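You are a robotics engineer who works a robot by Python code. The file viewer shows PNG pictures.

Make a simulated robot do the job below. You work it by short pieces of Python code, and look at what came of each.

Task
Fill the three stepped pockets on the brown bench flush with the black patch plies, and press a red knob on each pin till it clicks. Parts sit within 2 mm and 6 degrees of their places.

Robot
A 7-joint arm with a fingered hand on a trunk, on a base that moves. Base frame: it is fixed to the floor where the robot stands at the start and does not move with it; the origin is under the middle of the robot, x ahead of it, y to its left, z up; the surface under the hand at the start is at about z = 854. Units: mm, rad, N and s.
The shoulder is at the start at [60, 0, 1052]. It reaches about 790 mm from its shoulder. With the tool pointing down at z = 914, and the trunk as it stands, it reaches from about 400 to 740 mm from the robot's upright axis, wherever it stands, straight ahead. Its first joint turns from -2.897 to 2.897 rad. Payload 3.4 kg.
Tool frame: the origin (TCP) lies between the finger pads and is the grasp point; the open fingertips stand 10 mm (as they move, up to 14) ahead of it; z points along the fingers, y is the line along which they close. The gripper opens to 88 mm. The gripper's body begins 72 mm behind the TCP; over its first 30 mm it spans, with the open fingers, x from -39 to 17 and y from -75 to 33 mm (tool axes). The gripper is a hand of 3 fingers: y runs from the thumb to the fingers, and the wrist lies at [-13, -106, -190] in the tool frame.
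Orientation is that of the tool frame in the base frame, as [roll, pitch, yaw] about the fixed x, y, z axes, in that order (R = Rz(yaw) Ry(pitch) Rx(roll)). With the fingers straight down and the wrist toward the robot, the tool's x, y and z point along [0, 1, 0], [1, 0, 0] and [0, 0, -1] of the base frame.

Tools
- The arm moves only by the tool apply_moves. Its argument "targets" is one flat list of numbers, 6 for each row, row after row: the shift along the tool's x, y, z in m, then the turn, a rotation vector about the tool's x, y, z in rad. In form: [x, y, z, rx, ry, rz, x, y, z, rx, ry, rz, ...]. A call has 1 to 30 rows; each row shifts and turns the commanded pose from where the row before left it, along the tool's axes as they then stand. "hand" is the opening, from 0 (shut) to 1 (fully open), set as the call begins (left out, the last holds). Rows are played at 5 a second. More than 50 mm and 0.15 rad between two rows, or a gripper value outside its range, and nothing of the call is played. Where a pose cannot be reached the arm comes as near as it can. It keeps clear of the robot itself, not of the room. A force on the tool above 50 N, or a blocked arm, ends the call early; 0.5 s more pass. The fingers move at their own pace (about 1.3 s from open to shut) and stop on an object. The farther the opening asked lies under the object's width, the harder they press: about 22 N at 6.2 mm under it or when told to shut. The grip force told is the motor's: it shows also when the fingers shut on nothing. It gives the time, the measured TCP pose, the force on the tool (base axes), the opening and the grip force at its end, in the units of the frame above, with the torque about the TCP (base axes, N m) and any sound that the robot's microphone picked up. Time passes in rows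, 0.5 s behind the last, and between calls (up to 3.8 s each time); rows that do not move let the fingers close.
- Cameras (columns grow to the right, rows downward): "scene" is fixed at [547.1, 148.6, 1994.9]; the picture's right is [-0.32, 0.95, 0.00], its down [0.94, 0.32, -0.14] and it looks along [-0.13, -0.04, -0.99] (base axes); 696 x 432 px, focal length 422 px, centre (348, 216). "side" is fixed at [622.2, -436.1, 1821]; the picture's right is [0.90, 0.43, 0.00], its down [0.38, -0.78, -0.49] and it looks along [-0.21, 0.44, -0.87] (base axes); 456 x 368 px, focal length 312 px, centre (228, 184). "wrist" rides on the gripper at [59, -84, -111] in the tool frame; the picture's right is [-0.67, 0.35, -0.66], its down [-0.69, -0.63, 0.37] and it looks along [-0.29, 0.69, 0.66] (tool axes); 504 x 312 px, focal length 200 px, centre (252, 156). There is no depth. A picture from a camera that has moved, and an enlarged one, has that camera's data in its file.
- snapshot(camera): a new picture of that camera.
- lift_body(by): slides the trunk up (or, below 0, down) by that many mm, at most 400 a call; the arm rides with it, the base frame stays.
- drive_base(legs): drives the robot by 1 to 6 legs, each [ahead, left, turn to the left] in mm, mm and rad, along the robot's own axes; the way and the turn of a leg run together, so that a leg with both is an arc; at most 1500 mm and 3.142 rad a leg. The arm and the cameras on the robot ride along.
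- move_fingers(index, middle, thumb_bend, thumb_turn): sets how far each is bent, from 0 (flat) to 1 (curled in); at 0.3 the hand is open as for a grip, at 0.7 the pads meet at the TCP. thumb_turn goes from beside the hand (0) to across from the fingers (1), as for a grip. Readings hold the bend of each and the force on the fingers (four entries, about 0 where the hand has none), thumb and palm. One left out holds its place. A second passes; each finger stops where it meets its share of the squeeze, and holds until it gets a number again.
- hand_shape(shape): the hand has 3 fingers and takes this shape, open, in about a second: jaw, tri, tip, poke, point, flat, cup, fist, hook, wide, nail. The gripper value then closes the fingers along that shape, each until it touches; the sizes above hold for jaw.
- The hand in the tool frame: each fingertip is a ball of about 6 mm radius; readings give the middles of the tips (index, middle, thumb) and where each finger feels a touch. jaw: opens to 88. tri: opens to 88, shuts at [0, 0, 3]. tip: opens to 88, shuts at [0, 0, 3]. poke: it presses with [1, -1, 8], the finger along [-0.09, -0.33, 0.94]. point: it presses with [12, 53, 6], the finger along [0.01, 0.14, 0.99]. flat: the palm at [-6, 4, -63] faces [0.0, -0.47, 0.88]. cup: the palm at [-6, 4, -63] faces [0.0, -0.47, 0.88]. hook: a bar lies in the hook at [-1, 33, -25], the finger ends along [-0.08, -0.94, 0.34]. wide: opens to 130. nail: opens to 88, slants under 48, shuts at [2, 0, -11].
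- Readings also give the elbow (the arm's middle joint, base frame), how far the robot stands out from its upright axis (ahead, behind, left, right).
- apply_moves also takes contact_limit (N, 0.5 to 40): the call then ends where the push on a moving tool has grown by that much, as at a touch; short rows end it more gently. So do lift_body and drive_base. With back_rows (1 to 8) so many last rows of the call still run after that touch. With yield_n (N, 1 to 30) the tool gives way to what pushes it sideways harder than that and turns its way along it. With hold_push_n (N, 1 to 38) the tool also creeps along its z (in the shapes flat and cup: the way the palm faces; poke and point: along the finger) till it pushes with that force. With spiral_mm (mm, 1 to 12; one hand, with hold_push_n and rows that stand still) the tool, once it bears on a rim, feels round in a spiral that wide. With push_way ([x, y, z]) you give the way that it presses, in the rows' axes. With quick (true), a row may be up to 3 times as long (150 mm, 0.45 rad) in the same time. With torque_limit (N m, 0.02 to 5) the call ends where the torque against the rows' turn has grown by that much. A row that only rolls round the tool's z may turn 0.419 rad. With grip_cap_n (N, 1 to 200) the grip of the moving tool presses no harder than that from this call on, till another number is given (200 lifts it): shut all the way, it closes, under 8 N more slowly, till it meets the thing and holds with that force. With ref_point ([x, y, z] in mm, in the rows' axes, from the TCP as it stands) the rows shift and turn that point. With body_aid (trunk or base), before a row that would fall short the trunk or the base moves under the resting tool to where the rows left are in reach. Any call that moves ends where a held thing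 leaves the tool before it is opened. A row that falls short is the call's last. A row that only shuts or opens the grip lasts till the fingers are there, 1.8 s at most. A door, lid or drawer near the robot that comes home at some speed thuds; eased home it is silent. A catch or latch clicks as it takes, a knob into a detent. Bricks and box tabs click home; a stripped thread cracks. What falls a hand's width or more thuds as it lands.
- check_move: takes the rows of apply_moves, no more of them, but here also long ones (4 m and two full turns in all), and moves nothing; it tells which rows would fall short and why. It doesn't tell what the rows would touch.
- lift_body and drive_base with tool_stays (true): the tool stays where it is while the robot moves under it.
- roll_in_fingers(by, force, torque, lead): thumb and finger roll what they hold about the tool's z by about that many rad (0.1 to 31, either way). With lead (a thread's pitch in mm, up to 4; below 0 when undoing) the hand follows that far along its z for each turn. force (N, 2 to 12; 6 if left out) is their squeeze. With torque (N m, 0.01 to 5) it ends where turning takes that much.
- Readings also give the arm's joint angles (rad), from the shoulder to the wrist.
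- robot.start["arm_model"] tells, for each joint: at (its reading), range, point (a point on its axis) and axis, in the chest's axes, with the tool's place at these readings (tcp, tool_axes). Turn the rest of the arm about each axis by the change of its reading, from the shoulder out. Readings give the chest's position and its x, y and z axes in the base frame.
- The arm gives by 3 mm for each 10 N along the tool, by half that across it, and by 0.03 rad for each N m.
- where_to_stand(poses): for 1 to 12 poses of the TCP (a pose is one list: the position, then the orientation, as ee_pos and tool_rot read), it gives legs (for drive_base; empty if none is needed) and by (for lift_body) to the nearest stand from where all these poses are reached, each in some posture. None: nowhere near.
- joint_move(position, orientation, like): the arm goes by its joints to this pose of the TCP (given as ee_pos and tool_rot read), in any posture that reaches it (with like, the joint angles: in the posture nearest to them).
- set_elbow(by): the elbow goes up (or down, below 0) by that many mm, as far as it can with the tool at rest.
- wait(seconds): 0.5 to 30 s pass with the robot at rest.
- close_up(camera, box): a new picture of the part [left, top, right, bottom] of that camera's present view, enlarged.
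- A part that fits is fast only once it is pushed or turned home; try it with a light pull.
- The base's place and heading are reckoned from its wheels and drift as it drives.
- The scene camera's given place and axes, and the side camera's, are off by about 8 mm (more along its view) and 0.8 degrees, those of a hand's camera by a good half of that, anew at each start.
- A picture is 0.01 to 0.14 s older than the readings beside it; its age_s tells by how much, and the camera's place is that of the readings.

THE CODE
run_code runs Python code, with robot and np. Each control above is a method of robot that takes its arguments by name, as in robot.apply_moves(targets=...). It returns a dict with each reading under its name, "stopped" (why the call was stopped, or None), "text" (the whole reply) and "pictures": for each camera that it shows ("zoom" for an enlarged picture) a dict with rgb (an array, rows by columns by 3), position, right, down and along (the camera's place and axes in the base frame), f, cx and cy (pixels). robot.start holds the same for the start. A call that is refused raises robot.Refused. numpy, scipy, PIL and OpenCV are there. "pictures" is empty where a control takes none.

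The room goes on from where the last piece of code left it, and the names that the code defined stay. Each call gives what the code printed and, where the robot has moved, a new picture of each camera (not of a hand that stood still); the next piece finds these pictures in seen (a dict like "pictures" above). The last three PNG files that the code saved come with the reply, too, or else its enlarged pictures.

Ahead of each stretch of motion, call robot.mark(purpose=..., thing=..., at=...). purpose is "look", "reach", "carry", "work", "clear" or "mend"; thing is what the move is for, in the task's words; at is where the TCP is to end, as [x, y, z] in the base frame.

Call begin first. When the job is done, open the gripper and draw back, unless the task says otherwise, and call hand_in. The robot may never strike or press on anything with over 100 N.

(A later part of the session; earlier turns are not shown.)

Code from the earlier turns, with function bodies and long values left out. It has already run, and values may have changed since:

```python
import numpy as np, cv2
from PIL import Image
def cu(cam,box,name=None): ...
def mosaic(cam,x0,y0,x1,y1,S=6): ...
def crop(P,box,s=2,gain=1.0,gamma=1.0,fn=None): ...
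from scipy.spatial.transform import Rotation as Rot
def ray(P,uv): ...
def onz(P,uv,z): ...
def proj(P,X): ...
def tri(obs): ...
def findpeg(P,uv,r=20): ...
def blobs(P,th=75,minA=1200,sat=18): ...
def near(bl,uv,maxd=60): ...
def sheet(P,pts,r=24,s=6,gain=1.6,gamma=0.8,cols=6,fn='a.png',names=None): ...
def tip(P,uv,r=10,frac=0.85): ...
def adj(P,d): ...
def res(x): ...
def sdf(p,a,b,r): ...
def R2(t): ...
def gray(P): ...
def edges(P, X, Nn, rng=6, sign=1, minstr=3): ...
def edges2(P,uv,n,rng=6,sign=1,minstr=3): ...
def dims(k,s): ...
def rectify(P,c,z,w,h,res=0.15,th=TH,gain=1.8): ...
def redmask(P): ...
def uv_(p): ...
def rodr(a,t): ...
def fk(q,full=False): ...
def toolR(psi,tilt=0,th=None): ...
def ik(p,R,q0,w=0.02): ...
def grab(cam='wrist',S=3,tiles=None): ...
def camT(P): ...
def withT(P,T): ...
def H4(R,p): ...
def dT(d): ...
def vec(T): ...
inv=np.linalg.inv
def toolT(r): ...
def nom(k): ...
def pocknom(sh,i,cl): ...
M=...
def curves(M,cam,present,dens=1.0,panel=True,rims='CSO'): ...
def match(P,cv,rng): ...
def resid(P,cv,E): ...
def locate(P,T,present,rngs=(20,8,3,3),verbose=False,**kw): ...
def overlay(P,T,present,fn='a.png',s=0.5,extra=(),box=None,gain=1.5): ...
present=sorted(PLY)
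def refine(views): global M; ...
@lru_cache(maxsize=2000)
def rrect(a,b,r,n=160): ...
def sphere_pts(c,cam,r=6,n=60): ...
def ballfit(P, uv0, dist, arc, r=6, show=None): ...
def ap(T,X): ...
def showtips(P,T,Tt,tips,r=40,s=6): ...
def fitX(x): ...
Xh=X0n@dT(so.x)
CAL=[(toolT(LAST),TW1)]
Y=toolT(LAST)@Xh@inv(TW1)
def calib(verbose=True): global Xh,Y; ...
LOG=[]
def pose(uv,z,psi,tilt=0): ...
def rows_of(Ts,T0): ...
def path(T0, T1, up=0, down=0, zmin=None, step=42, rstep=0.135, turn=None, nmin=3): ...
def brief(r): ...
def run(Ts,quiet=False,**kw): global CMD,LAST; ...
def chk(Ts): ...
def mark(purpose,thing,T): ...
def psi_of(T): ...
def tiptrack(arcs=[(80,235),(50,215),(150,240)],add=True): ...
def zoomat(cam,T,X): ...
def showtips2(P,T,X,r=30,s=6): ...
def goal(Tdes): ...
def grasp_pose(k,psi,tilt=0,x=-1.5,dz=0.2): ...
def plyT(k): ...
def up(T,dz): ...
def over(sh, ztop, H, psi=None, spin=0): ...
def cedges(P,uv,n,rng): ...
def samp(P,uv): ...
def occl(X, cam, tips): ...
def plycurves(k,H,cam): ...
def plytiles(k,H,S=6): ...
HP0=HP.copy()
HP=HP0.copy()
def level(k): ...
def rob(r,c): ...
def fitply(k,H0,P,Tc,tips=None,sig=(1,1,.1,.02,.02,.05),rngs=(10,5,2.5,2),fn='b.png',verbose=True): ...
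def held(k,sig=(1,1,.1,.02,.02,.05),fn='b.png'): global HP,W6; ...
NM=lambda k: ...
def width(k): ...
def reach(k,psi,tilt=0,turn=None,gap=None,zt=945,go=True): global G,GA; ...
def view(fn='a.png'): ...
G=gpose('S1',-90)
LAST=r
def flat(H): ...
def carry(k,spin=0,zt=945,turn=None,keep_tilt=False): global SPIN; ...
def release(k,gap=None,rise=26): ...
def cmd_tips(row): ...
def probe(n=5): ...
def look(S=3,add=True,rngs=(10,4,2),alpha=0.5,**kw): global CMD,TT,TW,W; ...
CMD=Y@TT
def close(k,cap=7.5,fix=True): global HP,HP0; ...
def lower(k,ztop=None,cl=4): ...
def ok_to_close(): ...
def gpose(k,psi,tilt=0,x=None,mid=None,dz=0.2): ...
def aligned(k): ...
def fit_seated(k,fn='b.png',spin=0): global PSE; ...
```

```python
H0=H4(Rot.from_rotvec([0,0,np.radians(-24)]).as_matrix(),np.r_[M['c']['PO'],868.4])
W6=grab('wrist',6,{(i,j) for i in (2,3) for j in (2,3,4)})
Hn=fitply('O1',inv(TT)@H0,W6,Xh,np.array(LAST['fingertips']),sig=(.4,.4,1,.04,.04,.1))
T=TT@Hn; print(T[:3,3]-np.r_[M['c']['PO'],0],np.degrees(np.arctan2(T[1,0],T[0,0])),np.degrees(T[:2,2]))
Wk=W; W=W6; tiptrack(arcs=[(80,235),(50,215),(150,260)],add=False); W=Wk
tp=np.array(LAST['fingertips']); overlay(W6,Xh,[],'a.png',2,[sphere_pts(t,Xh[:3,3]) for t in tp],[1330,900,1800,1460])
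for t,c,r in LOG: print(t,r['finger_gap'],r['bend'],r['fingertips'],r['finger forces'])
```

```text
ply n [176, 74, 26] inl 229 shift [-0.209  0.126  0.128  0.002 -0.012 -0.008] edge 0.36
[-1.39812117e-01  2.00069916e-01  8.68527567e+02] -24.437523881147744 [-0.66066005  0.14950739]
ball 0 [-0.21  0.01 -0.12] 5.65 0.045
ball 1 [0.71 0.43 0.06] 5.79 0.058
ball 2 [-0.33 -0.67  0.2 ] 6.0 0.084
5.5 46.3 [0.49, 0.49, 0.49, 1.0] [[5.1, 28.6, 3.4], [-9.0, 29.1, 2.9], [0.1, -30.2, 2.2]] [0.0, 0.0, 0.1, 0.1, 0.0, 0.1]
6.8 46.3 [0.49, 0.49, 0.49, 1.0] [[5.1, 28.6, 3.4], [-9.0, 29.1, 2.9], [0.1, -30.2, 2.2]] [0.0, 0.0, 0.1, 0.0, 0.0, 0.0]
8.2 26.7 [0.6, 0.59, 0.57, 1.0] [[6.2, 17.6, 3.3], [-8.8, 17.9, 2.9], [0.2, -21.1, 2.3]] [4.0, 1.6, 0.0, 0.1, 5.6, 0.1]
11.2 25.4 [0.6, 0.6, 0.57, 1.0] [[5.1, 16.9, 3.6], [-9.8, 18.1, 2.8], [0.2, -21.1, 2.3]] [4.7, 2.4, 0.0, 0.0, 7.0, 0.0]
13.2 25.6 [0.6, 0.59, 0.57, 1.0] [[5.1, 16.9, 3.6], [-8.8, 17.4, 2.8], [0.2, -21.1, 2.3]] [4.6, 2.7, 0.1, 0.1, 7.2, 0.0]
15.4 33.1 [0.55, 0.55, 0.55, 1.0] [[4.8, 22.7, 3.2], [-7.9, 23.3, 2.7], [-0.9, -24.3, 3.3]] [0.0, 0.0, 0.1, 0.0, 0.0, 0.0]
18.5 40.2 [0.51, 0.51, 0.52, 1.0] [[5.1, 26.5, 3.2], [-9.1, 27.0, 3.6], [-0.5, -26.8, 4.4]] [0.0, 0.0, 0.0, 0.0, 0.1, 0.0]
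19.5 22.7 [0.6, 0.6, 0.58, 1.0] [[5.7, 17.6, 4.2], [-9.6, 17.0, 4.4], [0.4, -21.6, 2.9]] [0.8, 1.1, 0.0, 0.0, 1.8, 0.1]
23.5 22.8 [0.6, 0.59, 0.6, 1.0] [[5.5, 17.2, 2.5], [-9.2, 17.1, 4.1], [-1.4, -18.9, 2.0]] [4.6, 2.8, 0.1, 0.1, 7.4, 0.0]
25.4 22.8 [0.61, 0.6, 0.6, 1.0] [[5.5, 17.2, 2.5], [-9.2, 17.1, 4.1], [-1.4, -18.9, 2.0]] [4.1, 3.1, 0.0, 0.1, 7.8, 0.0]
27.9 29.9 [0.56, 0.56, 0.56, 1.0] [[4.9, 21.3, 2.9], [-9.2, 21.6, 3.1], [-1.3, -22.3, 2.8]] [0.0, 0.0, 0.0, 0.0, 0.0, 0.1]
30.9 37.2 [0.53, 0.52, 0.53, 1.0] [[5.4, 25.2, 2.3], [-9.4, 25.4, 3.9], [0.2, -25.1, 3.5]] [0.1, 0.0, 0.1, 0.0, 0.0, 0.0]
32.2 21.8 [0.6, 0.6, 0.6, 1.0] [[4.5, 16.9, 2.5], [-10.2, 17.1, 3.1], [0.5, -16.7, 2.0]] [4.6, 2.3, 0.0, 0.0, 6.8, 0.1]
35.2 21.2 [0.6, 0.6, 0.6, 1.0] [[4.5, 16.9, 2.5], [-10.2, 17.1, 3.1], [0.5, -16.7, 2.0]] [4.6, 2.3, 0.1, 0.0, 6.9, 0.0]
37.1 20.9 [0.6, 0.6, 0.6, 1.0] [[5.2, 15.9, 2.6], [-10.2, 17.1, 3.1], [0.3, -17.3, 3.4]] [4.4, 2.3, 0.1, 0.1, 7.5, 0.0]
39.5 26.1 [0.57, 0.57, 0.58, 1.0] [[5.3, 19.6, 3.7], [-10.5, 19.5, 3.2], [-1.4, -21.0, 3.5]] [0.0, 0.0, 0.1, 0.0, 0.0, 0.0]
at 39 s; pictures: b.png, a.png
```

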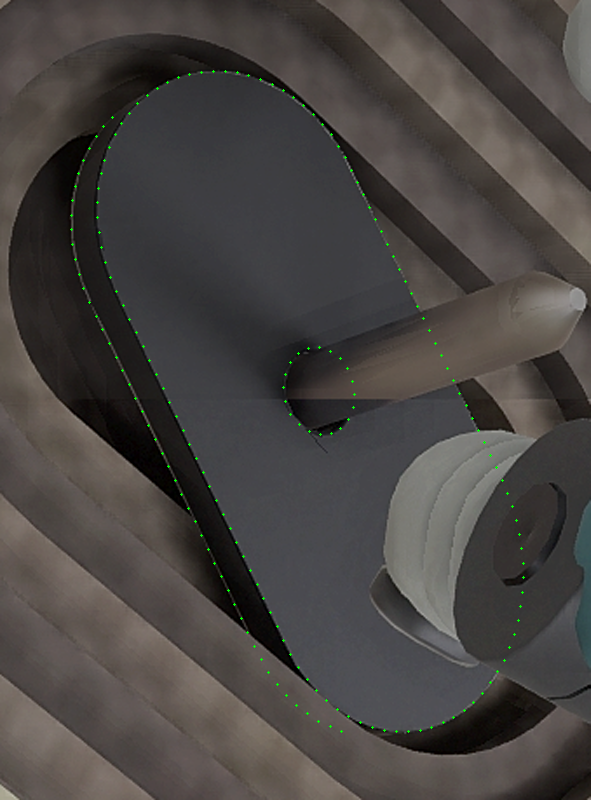

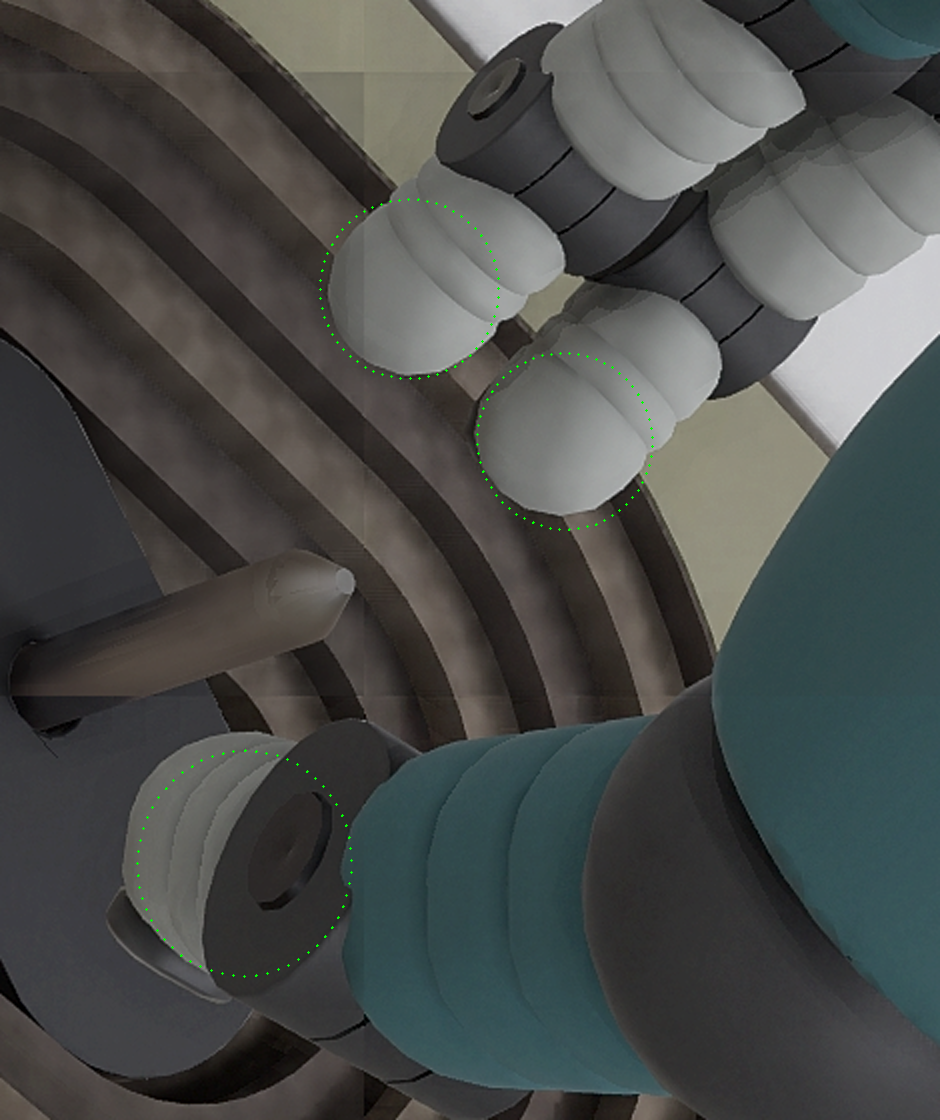

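```python
def on_ply(sh,yaw,a,z,b=0,psi0=-90):
    c=M['c']['P'+sh]+R2(np.radians(yaw))@[a,b]; return pose(c,z,psi0+yaw)
Ta=Y@on_ply('O',-24.4,19.5,903); Tb=Y@on_ply('O',-24.4,19.5,880.5)
mark('mend','oval patch ply 1',Tb)
Ts=path(CMD,Ta); chk(Ts+[Tb]); run(Ts)
run(path(CMD,Tb,step=8),hand=0.04)
look(3); tp=ap(TT,LAST['fingertips']); print(tp-np.r_[M['c']['PO'],868.4]); view()
```

```text
7 rows: every row is in reach
fingertips at the last pose, as now bent (base frame): [[427.0, -54.0, 875.0], [414.0, -46.0, 876.0], [444.0, -16.0, 876.0]]
t 41.1 stop None F [-0.1, 0.1, 0.4] gap 26.1 grip 0.1 ff [0.1, 0.1, 0.0, 0.0, 0.0, 0.0] tips [[5.3, 19.6, 3.7], [-10.5, 19.5, 3.2], [-1.4, -21.0, 3.5]]
  q [0.546, 0.265, 0.469, 2.159, -0.812, 1.152, 2.402] chest z 1051.1 meas-cmd [-0.11, -0.203, -1.93, -0.001, 0.001, -0.006] uvz [434.6  35.7 904.9]
t 42.4 stop None F [0.4, -0.3, -0.1] gap 6.1 grip 0.1 ff [0.0, 0.1, 0.0, 0.0, 0.0, 0.0] tips [[4.8, 5.0, 2.5], [-8.9, 7.8, 3.3], [0.2, -6.6, 1.5]]
  q [0.527, 0.332, 0.45, 2.169, -0.862, 1.112, 2.468] chest z 1051.0 meas-cmd [-0.053, -0.117, -0.93, -0.001, 0.001, -0.006] uvz [434.6  35.6 881.4]
locate n 303 of 304 med 0.16
  seen-cmd [ 0.174  0.19  -0.511 -0.     0.002 -0.006]
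[[ 20.20210326 -14.90979728  10.02988728]
 [  6.55001968 -11.89141165   9.20528917]
 [ 20.7207655   -2.44088614  11.01844399]]
at 42 s; pictures: scene, wrist, side, a.png
```

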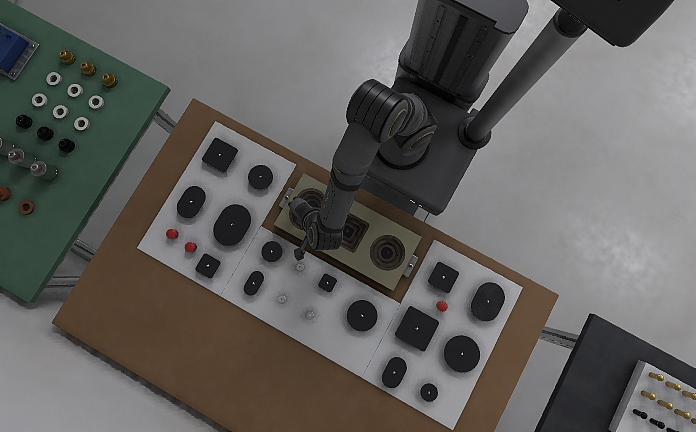

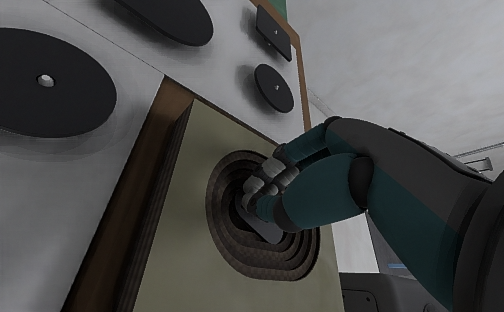

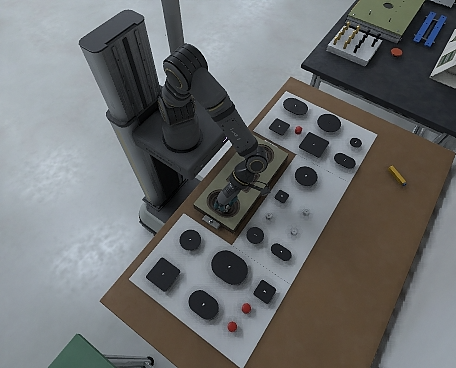

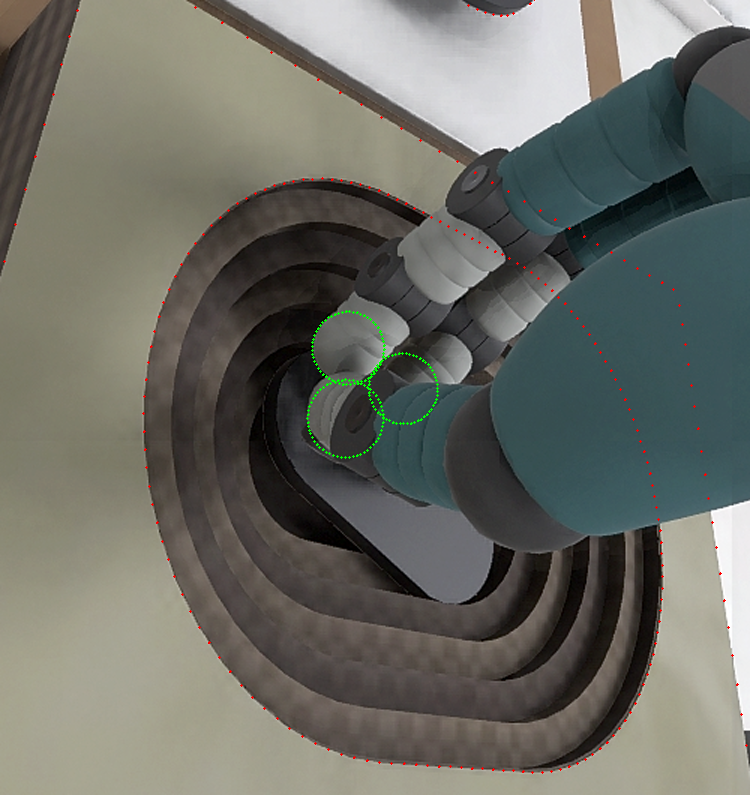

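```python
Tc=Y@on_ply('O',-24.4,19.5,876.8)
run([up(Tc,1.5),Tc],contact_limit=2.5); print(LAST.get('touch'))
z=(inv(Y)@CMD)[2,3]
Ts=[CMD]*2+[Y@on_ply('O',a,19.5,z) for a in (-22.5,-19,-15,-11,-7.5,-4.5,-2.5,-1,0.3,1.3,1.3)]
mark('mend','oval patch ply 1',Ts[-1])
run(Ts,hold_push_n=2.5); print(LAST['text'])
look(3,alpha=1); tp=ap(TT,LAST['fingertips']); print(tp-np.r_[M['c']['PO'],868.4]); fit_seated('O1')
```

```text
t 43.6 stop stopped in row 2: the force on the tool changed by as much as was asked; the commanded pose now lies on the row's line, as far along as the tool got F [0.1, 0.3, 0.8] gap 4.5 grip 0.1 ff [0.1, 0.2, 0.0, 0.0, 0.5, 0.1] tips [[4.9, 8.5, 2.9], [-8.9, 7.8, 3.3], [0.2, -7.9, 1.9]]
  q [0.522, 0.342, 0.447, 2.166, -0.864, 1.112, 2.484] chest z 1051.0 meas-cmd [0.0, -0.0, 0.0, 0.0, 0.0, -0.0] uvz [435.5  34.8 878.3]
[None, None, [1.2, -11.0, 10.0]]
t 46.4 stop None F [0.0, -0.8, 1.7] gap 3.9 grip 0.1 ff [1.1, 0.5, 0.1, 0.0, 0.0, 0.0] tips [[4.4, 7.2, 3.1], [-8.9, 7.8, 3.3], [0.1, -9.1, 3.4]]
  q [0.525, 0.201, 0.457, 2.358, -1.065, 0.866, 2.292] chest z 1051.1 meas-cmd [0.24, -0.157, 1.701, -0.002, 0.001, 0.004] uvz [436.5  44.1 876.6]
time: 46.4
ee_pos: [436.8, -26.4, 874.5]
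tool_rot: [3.14, -0.001, -0.14]
force: [0.0, -0.8, 1.7]
moment: [-0.02, -0.04, -0.01]
finger_gap: 3.9
gripper_force: 0.1
shape: jaw
bend: [0.69, 0.69, 0.69, 1.0]
finger forces: [1.1, 0.5, 0.1, 0.0, 0.0, 0.0]
fingertips: [[4.4, 7.2, 3.1], [-8.9, 7.8, 3.3], [0.1, -9.1, 3.4]]
touch: [[7.2, 8.3, 10.0], [-5.8, 5.8, 10.3], -]
joint angles: [0.525, 0.201, 0.457, 2.358, -1.065, 0.866, 2.292]
elbow: [236.9, 110.8, 1299.2]
joints allow a turn about the tool's z of: [2.793, -0.524]
trunk travel left (down, up): [-525.0, 65.0]
robot x, y, heading: [107.3, 165.0, -0.171]
stands out: [433.0, 277.0, 274.0, 281.0]
chest position: [104.3, 160.9, 1051.1]
chest axes: [[0.9853, -0.1709, 0.0005], [0.1709, 0.9853, -0.0004], [-0.0004, 0.0005, 1.0]]
locate n 329 of 331 med 0.15
  seen-cmd [ 0.05  -0.102  0.781 -0.     0.     0.004]
[[24.04420812 -6.57391692  6.13138722]
 [10.75747349 -7.41779574  5.93001336]
 [19.4460789   9.64434534  5.82287978]]
at 46 s; pictures: scene, wrist, side, b.png
```

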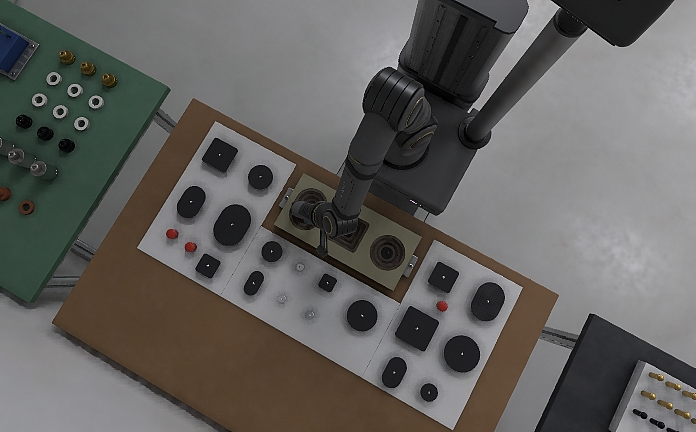

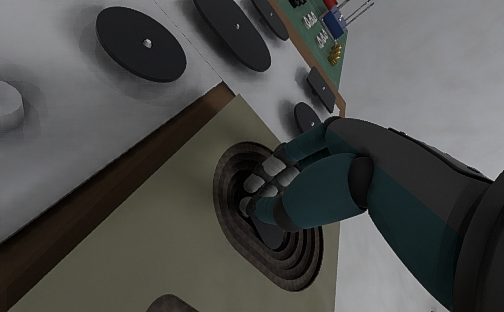

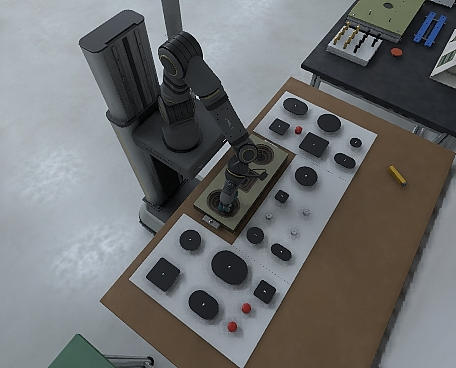

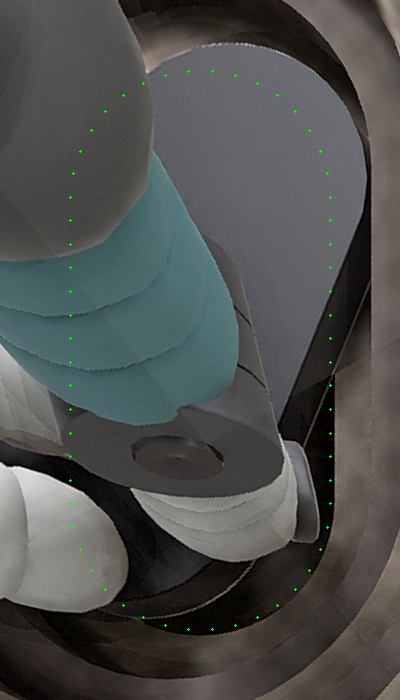

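```python
T1=up(CMD,42); mark('mend','oval patch ply 1',T1)
run(path(CMD,T1,step=20))
r=robot.hand_shape(shape='point'); LAST=r; print(r['text'])
look(3,alpha=1)
def loose(k,yaw0,z0,fn='b.png',tips=True):
    H0=H4(Rot.from_rotvec([0,0,np.radians(yaw0)]).as_matrix(),np.r_[M['c']['P'+k[0]],z0]); Hs=inv(TT)@H0
    P=grab('wrist',6,plytiles(k,Hs))
    Hn=fitply(k,Hs,P,Xh,np.array(LAST['fingertips']) if tips else None,sig=(.4,.4,1,.04,.04,.1),fn=fn)
    T=TT@Hn; yaw=np.degrees(np.arctan2(T[1,0],T[0,0])); print('loose ply',(T[:3,3]-np.r_[M['c']['P'+k[0]],level(k)]).round(2),'yaw',yaw.round(2),'tilt',np.degrees(T[:2,2]).round(2)); return yaw
yaw=loose('O1',-24,868.4)
overlay(W,TW,present,'a.png',0.8)
```

```text
t 47.7 stop None F [1.0, -0.7, 0.1] gap 3.9 grip 0.0 ff [0.1, 0.0, 0.1, 0.0, 0.1, 0.0] tips [[4.4, 7.2, 3.1], [-8.9, 7.8, 3.3], [0.1, -9.1, 3.4]]
  q [0.543, 0.058, 0.469, 2.34, -0.901, 0.906, 2.098] chest z 1051.0 meas-cmd [0.53, -0.508, 0.92, 0.001, 0.001, -0.0] uvz [436.8  44.6 918.7]
time: 49.3
ee_pos: [437.0, -26.1, 916.4]
tool_rot: [3.142, -0.001, -0.142]
force: [0.4, -0.3, -0.2]
moment: [0.0, -0.03, -0.02]
finger_gap: 0.0
gripper_force: 0.1
shape: point
bend: [0.27, 0.98, 1.0, 0.58]
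finger forces: [0.0, 0.0, 0.0, 0.0, 0.0, 0.0]
fingertips: [[12.5, 55.4, -0.8], [-8.1, -5.4, -45.9], [14.5, 28.9, -22.4]]
joint angles: [0.543, 0.058, 0.469, 2.34, -0.902, 0.908, 2.098]
elbow: [208.4, 133.7, 1310.2]
trunk travel left (down, up): [-525.0, 65.0]
robot x, y, heading: [107.3, 165.0, -0.171]
stands out: [433.0, 277.0, 274.0, 281.0]
chest position: [104.3, 160.9, 1051.0]
chest axes: [[0.9853, -0.1709, 0.0005], [0.1709, 0.9853, -0.0005], [-0.0004, 0.0005, 1.0]]
locate n 453 of 453 med 0.15
  seen-cmd [-3.470e-01 -3.430e-01  1.062e+00  1.000e-03 -1.000e-03  1.000e-03]
ply n [223, 79, 28] inl 280 shift [-0.26   0.197  0.056  0.003 -0.007  0.04 ] edge 0.4
loose ply [-0.16  0.29  4.06] yaw -21.72 tilt [-0.42 -0.04]
at 49 s; pictures: scene, wrist, side, b.png, a.png
```

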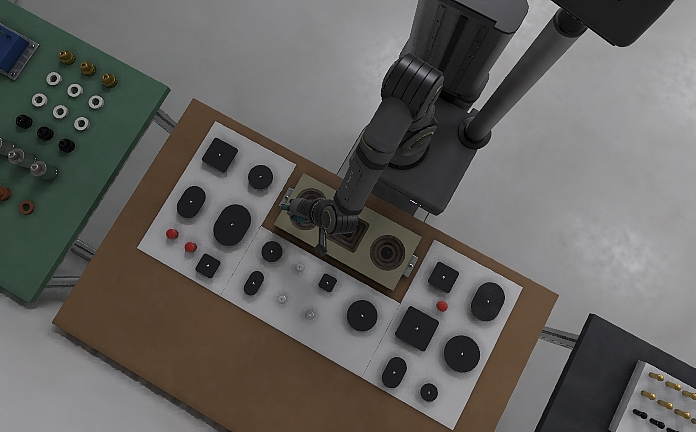

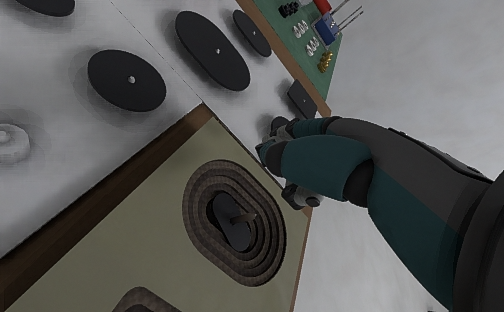

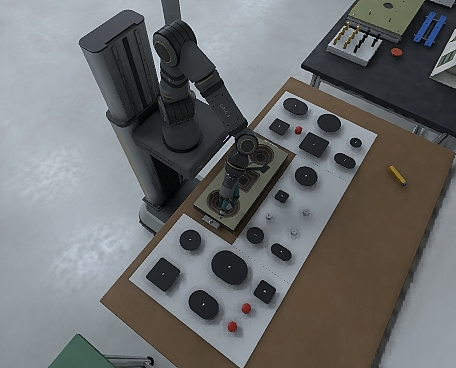

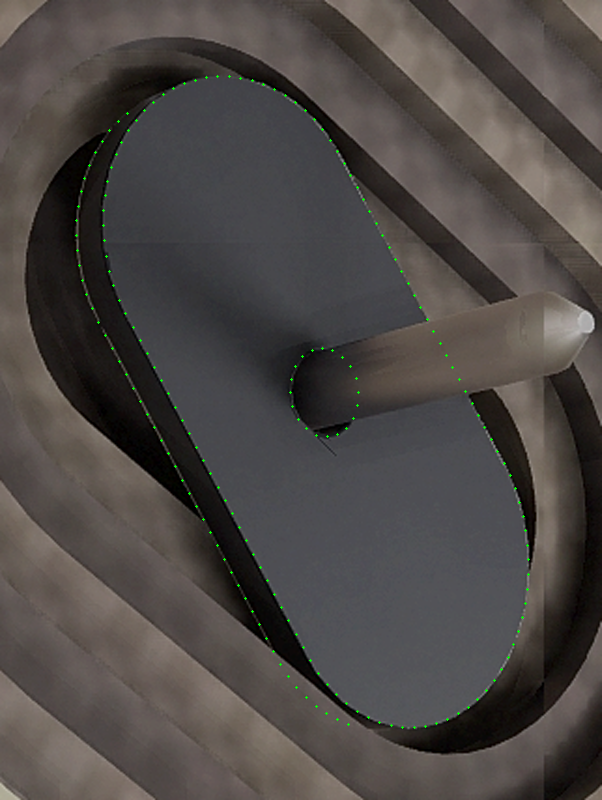

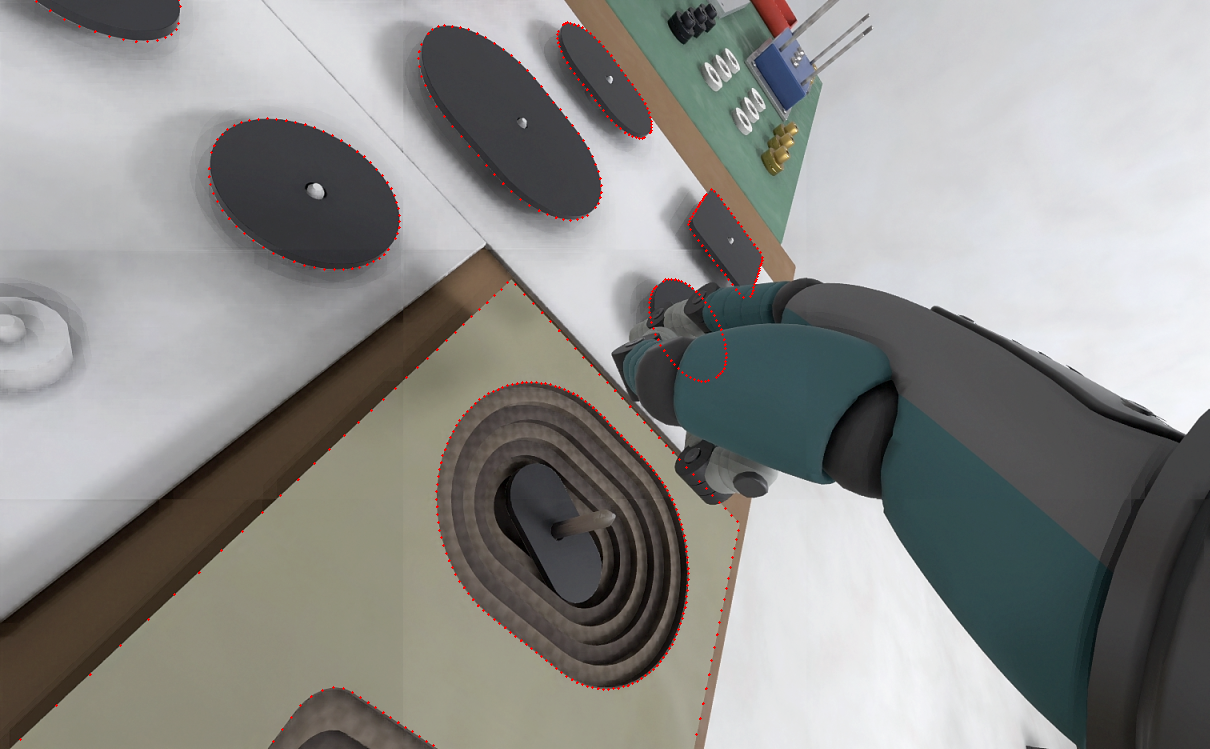

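```python
TIP=np.array([12.3,54,-0.3])
def tip_pose(sh,yaw,a,b,zc,psi,lean):
    R=toolR(psi,0,0)@rodr(np.array([1.,0,0]),np.radians(lean))
    p=np.r_[M['c']['P'+sh]+R2(np.radians(yaw))@[a,b],zc]; return H4(R,p-R@TIP)
T1=Y@tip_pose('O',yaw,-22.5,1.5,868.4+6+3.5,-105,12)
Ts=path(CMD,up(T1,16),up=5,down=25,step=25)+[up(T1,6),T1]
print(np.array([ap(inv(Y)@T,TIP)[0]-np.r_[M['c']['PO'],0] for T in Ts]).round())
c=chk(Ts)
if 'every row is in reach' in c['text']:
    mark('mend','oval patch ply 1',T1); run(Ts,contact_limit=6)
    look(3); print(ap(TT,LAST['fingertips'])-np.r_[M['c']['PO'],868.4]); view()
```

```text
[[ 29. -49. 922.]
 [ 18. -36. 922.]
 [  3. -17. 921.]
 [-12.   1. 915.]
 [-19.   9. 901.]
 [-20.  10. 894.]
 [-20.  10. 884.]
 [-20.  10. 878.]]
8 rows: every row is in reach
fingertips at the last pose, as now bent (base frame): [[398.0, -11.0, 876.0], [400.0, 42.0, 933.0], [409.0, 6.0, 902.0]]
t 54.0 stop None F [-0.5, -0.9, 0.7] gap 80.5 grip 0.0 ff [0.0, 0.1, 0.0, 0.1, 0.1, 0.0] tips [[10.9, 51.6, -0.4], [-8.3, -6.0, -48.3], [14.5, 25.7, -22.6]]
  q [0.494, 0.021, 0.494, 2.429, -0.565, 0.89, 2.22] chest z 1051.0 meas-cmd [0.075, 0.283, -0.542, 0.003, -0.001, -0.004] uvz [398.2 107.1 889.3]
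locate n 346 of 349 med 0.15
  seen-cmd [-0.005  0.136 -0.041  0.001 -0.002 -0.005]
[[-20.8605251   12.25196182  10.05451052]
 [-27.61703949  61.91629078  68.94945039]
 [-12.10047236  31.34440226  37.17185173]]
at 54 s; pictures: scene, wrist, side, a.png
```

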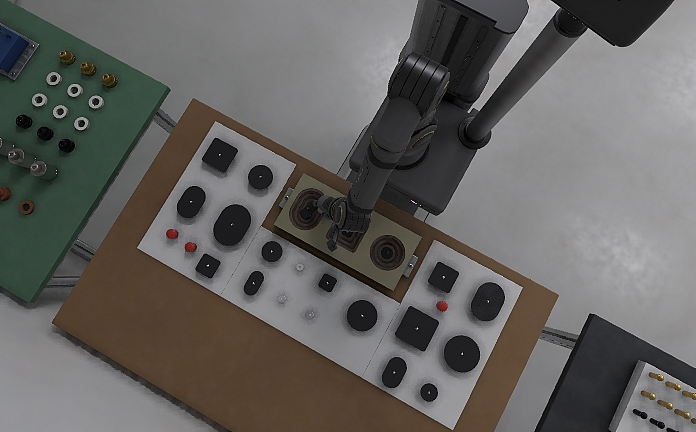

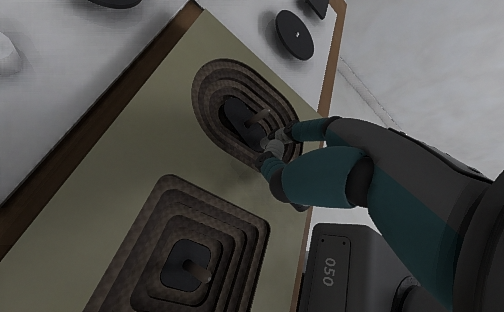

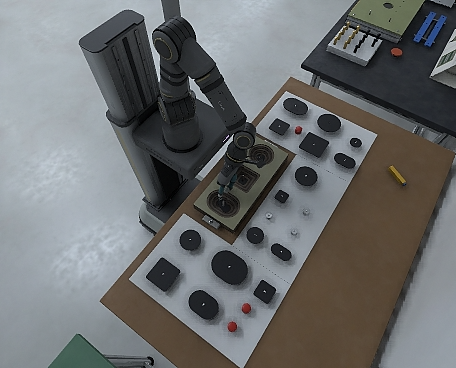

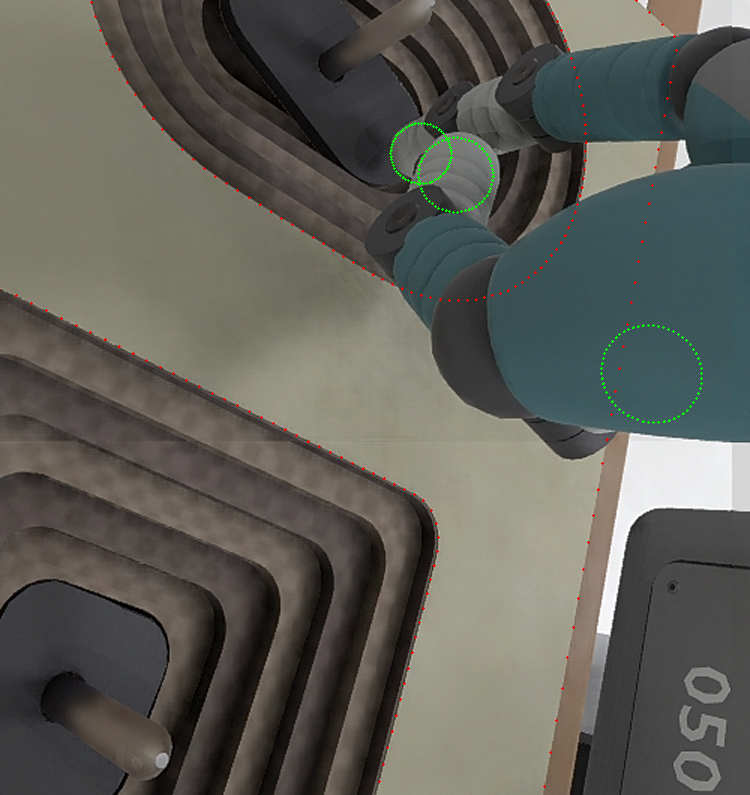

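```python
TIP=np.array([11.4,52.2,-0.3])
Tc=Y@tip_pose('O',yaw,-22.5,1.5,868.4+6-1.2,-105,12)
run([up(Tc,2.5),up(Tc,1),Tc],contact_limit=2.5); print(LAST.get('touch'))
if LAST['stopped']: CMD=Tc.copy(); CMD[2,3]=toolT(LAST)[2,3]
zc=ap(inv(Y)@CMD,TIP)[0,2]
Ts=[CMD]*2+[Y@tip_pose('O',a,-22.5,1.5,zc,-105,12) for a in (-19.5,-16,-12,-8.5,-5.5,-3,-1,0.5,2,3,3)]
mark('mend','oval patch ply 1',Ts[-1])
run(Ts,hold_push_n=2); print(LAST.get('touch'))
look(3,alpha=1); print(ap(TT,LAST['fingertips'])[0]-np.r_[M['c']['PO'],868.4]); fit_seated('O1')
```

```text
t 54.9 stop None F [0.0, -0.1, 0.2] gap 80.5 grip 0.1 ff [0.2, 0.0, 0.0, 0.0, 0.0, 0.0] tips [[10.9, 51.6, -0.4], [-8.3, -6.0, -48.3], [14.5, 25.7, -22.6]]
  q [0.496, 0.038, 0.49, 2.431, -0.585, 0.878, 2.236] chest z 1051.1 meas-cmd [0.045, -0.717, 0.097, 0.003, -0.001, -0.003] uvz [398.9 106.2 883.8]
None
t 57.7 stop None F [0.1, 0.0, 1.7] gap 0.0 grip 0.0 ff [1.6, 0.0, 0.1, 0.0, 0.1, 0.1] tips [[11.4, 54.2, 0.0], [-8.3, -6.0, -48.3], [14.5, 25.7, -22.6]]
  q [0.511, 0.042, 0.471, 2.438, -0.606, 0.859, 2.224] chest z 1051.1 meas-cmd [-0.284, -0.321, 1.443, 0.0, 0.001, -0.005] uvz [396.4  96.8 882.4]
[[12.4, 53.8, 4.0], None, None]
locate n 332 of 332 med 0.17
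  seen-cmd [-3.000e-03  2.600e-02  1.564e+00 -1.000e-03  0.000e+00 -4.000e-03]
[-22.7352546   -1.31502267   2.57392756]
at 58 s; pictures: scene, wrist, side, b.png
```

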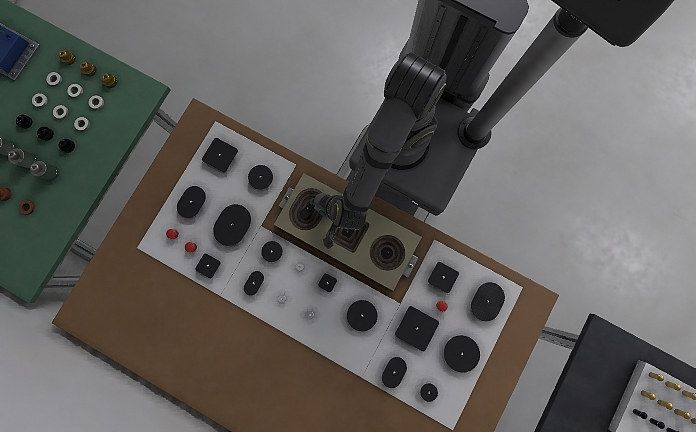

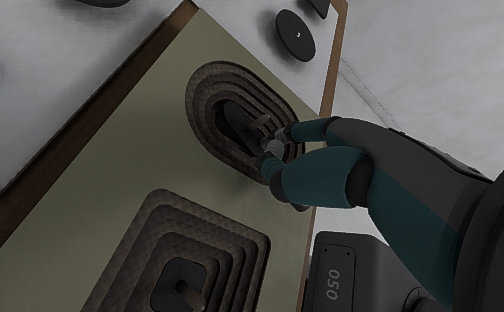

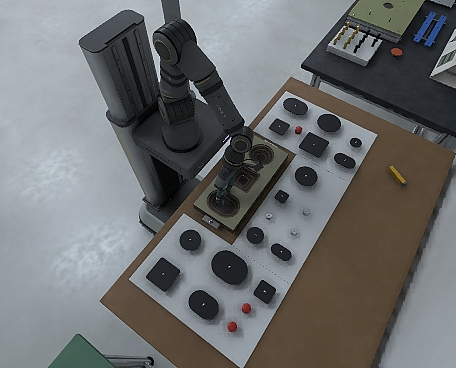

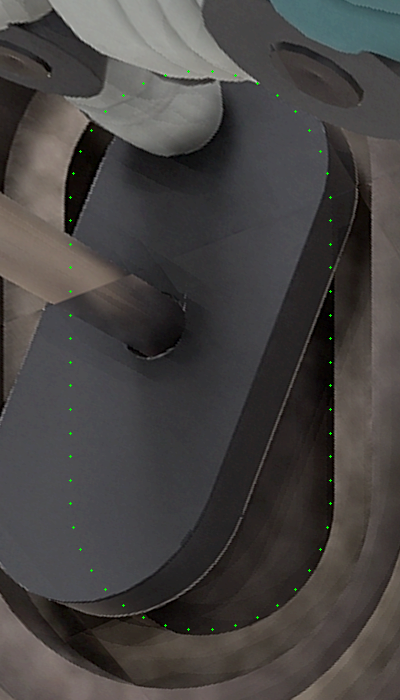

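```python
yaw_p=loose('O1',-20,868.0,fn='a.png')
T1=up(CMD,9); mark('mend','oval patch ply 1',T1); run([up(CMD,4),T1])
look(3); yaw=loose('O1',yaw_p,868.4)
```

```text
ply n [166, 26, 2] inl 159 shift [ 0.608 -0.047  0.28   0.03  -0.035  0.008] edge 0.09
loose ply [ 0.56 -0.25  3.88] yaw -19.57 tilt [-2.48 -0.92]
t 58.5 stop None F [0.1, -0.6, 0.6] gap 80.6 grip 0.0 ff [0.0, 0.1, 0.1, 0.1, 0.0, 0.0] tips [[11.4, 52.1, 0.2], [-8.3, -6.0, -48.3], [14.5, 25.7, -22.6]]
  q [0.513, 0.007, 0.469, 2.436, -0.571, 0.876, 2.182] chest z 1051.0 meas-cmd [0.716, -0.482, 0.316, 0.002, -0.001, -0.002] uvz [397.4  96.7 891. ]
locate n 345 of 345 med 0.16
  seen-cmd [-0.485 -0.015  0.778  0.002 -0.    -0.001]
ply n [198, 93, 25] inl 253 shift [ 0.284 -0.049 -0.144  0.002 -0.016  0.08 ] edge 0.46
loose ply [ 0.25 -0.14  3.86] yaw -14.98 tilt [-0.92  0.16]
at 59 s; pictures: scene, wrist, side, a.png, b.png
```

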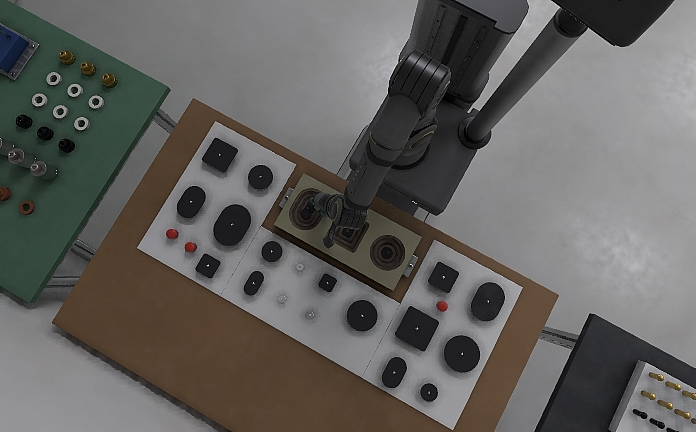

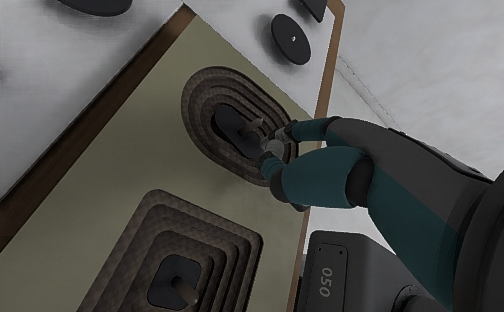

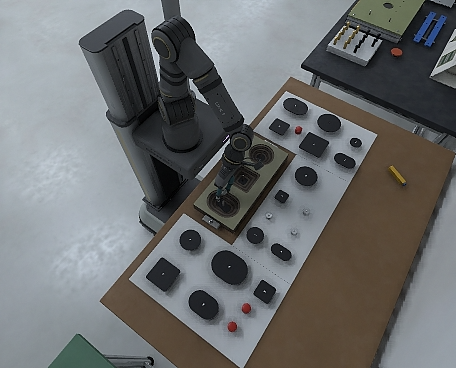

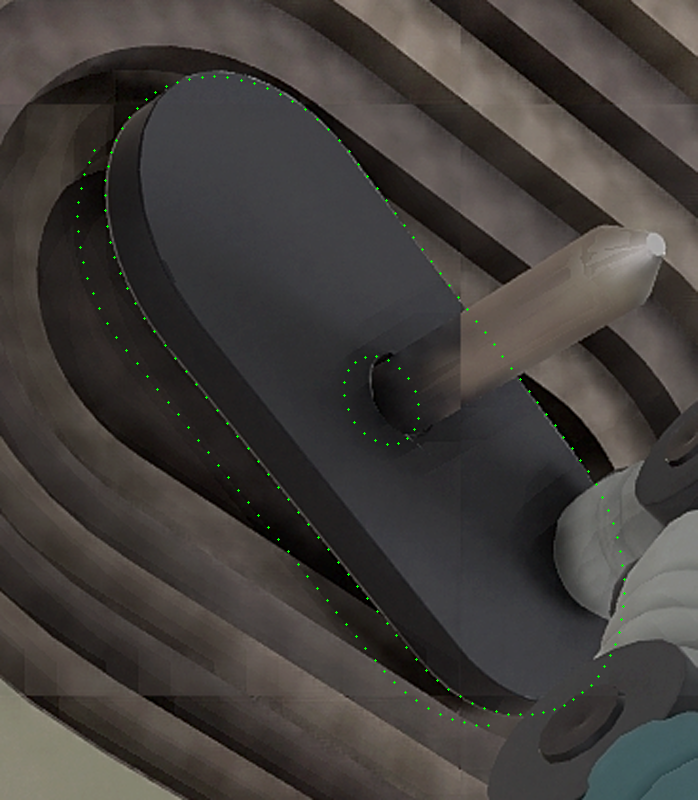

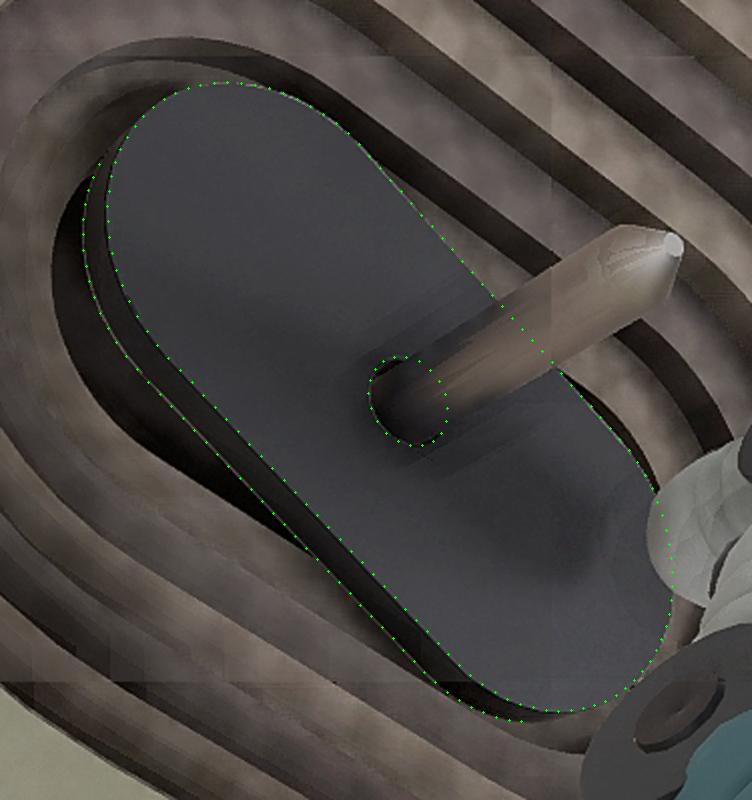

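```python
TIP=np.array([11.4,52.5,-0.2])
T1=Y@tip_pose('O',yaw,-12,15,868.4+3.7,-105,12)
Ts=path(CMD,up(T1,4),up=3,down=5,step=8)+[up(T1,1.5),T1]
mark('mend','oval patch ply 1',T1); run(Ts,contact_limit=3); print(LAST.get('touch'))
look(3,alpha=0.5); print(ap(TT,LAST['fingertips'])[0]-np.r_[M['c']['PO'],868.4],ap(TT,TIP)[0]-np.r_[M['c']['PO'],868.4]); y2=loose('O1',yaw,868.4)
```

```text
t 60.5 stop None F [-0.1, 0.2, 3.0] gap 0.3 grip 0.0 ff [2.9, 0.1, 0.1, 0.1, 0.1, 0.0] tips [[10.6, 53.0, -0.1], [-8.3, -6.0, -48.3], [14.5, 25.7, -22.6]]
  q [0.468, 0.093, 0.497, 2.375, -0.6, 0.909, 2.281] chest z 1051.1 meas-cmd [0.738, 0.343, -2.147, 0.0, 0.004, 0.003] uvz [411.9 112.7 884.8]
[[10.3, 57.1, 4.4], None, None]
locate n 341 of 341 med 0.14
  seen-cmd [ 7.770e-01 -2.800e-02 -1.338e+00 -0.000e+00  1.000e-03  3.000e-03]
[-8.03289109 16.9646684   4.8340985 ] [-7.138275   17.2075114   5.03581449]
ply n [136, 70, 29] inl 195 shift [ 0.284  0.108  0.146  0.007 -0.002 -0.011] edge 0.7
loose ply [0.3  0.03 4.15] yaw -15.62 tilt [-0.2  -0.35]
at 61 s; pictures: scene, wrist, side, b.png
```

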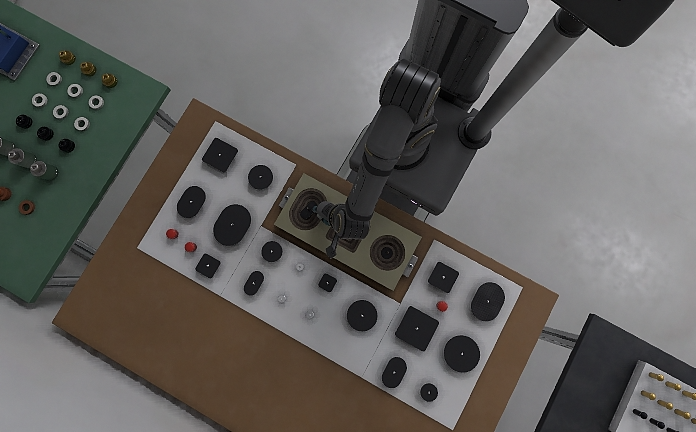

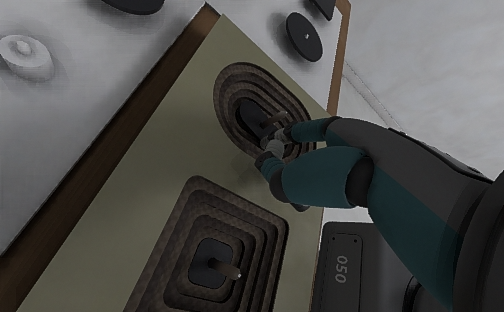

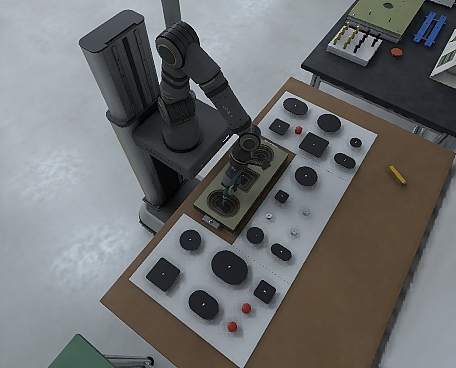

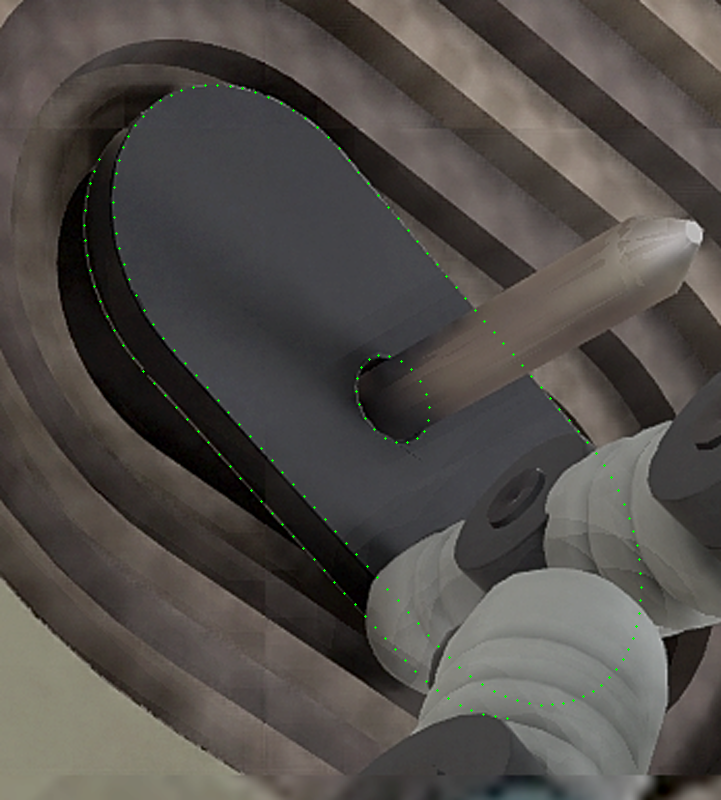

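```python
T1=Y@tip_pose('O',-15.3,-11.5,17.6,868.4+3.5,-105,12)
Ts=[up(CMD,2.5),up(T1,3),up(T1,1),T1]
mark('mend','oval patch ply 1',T1); run(Ts); print(LAST.get('touch'))
look(3,alpha=0); print(ap(TT,LAST['fingertips'])[0]-np.r_[M['c']['PO'],868.4],ap(TT,TIP)[0]-np.r_[M['c']['PO'],868.4])
if LAST.get('touch') and LAST['touch'][0]: print('touch at',ap(TT,LAST['touch'][0])[0]-np.r_[M['c']['PO'],868.4])
y2=loose('O1',yaw,868.4)
```

```text
t 61.6 stop None F [-0.1, 0.8, 2.2] gap 80.9 grip 0.0 ff [2.3, 0.0, 0.0, 0.1, 0.0, 0.0] tips [[11.2, 51.8, -0.1], [-8.3, -6.0, -48.3], [14.5, 25.7, -22.6]]
  q [0.461, 0.099, 0.499, 2.374, -0.602, 0.911, 2.293] chest z 1051.1 meas-cmd [0.754, -0.289, -1.61, 0.0, 0.004, 0.003] uvz [413.4 115.9 884.3]
[[11.4, 53.1, 3.3], None, None]
locate n 342 of 342 med 0.13
  seen-cmd [ 0.373  0.228 -0.37  -0.     0.002  0.004]
[-6.39348458 20.37225973  3.84771248] [-6.38568369 19.63898892  3.80024593]
touch at [-6.34614206 19.77363654  0.25196374]
ply n [143, 66, 31] inl 221 shift [ 0.186  0.054  0.437  0.011 -0.006 -0.01 ] edge 0.7
loose ply [0.19 0.   4.44] yaw -15.54 tilt [-0.52 -0.54]
at 62 s; pictures: scene, wrist, side, b.png
```

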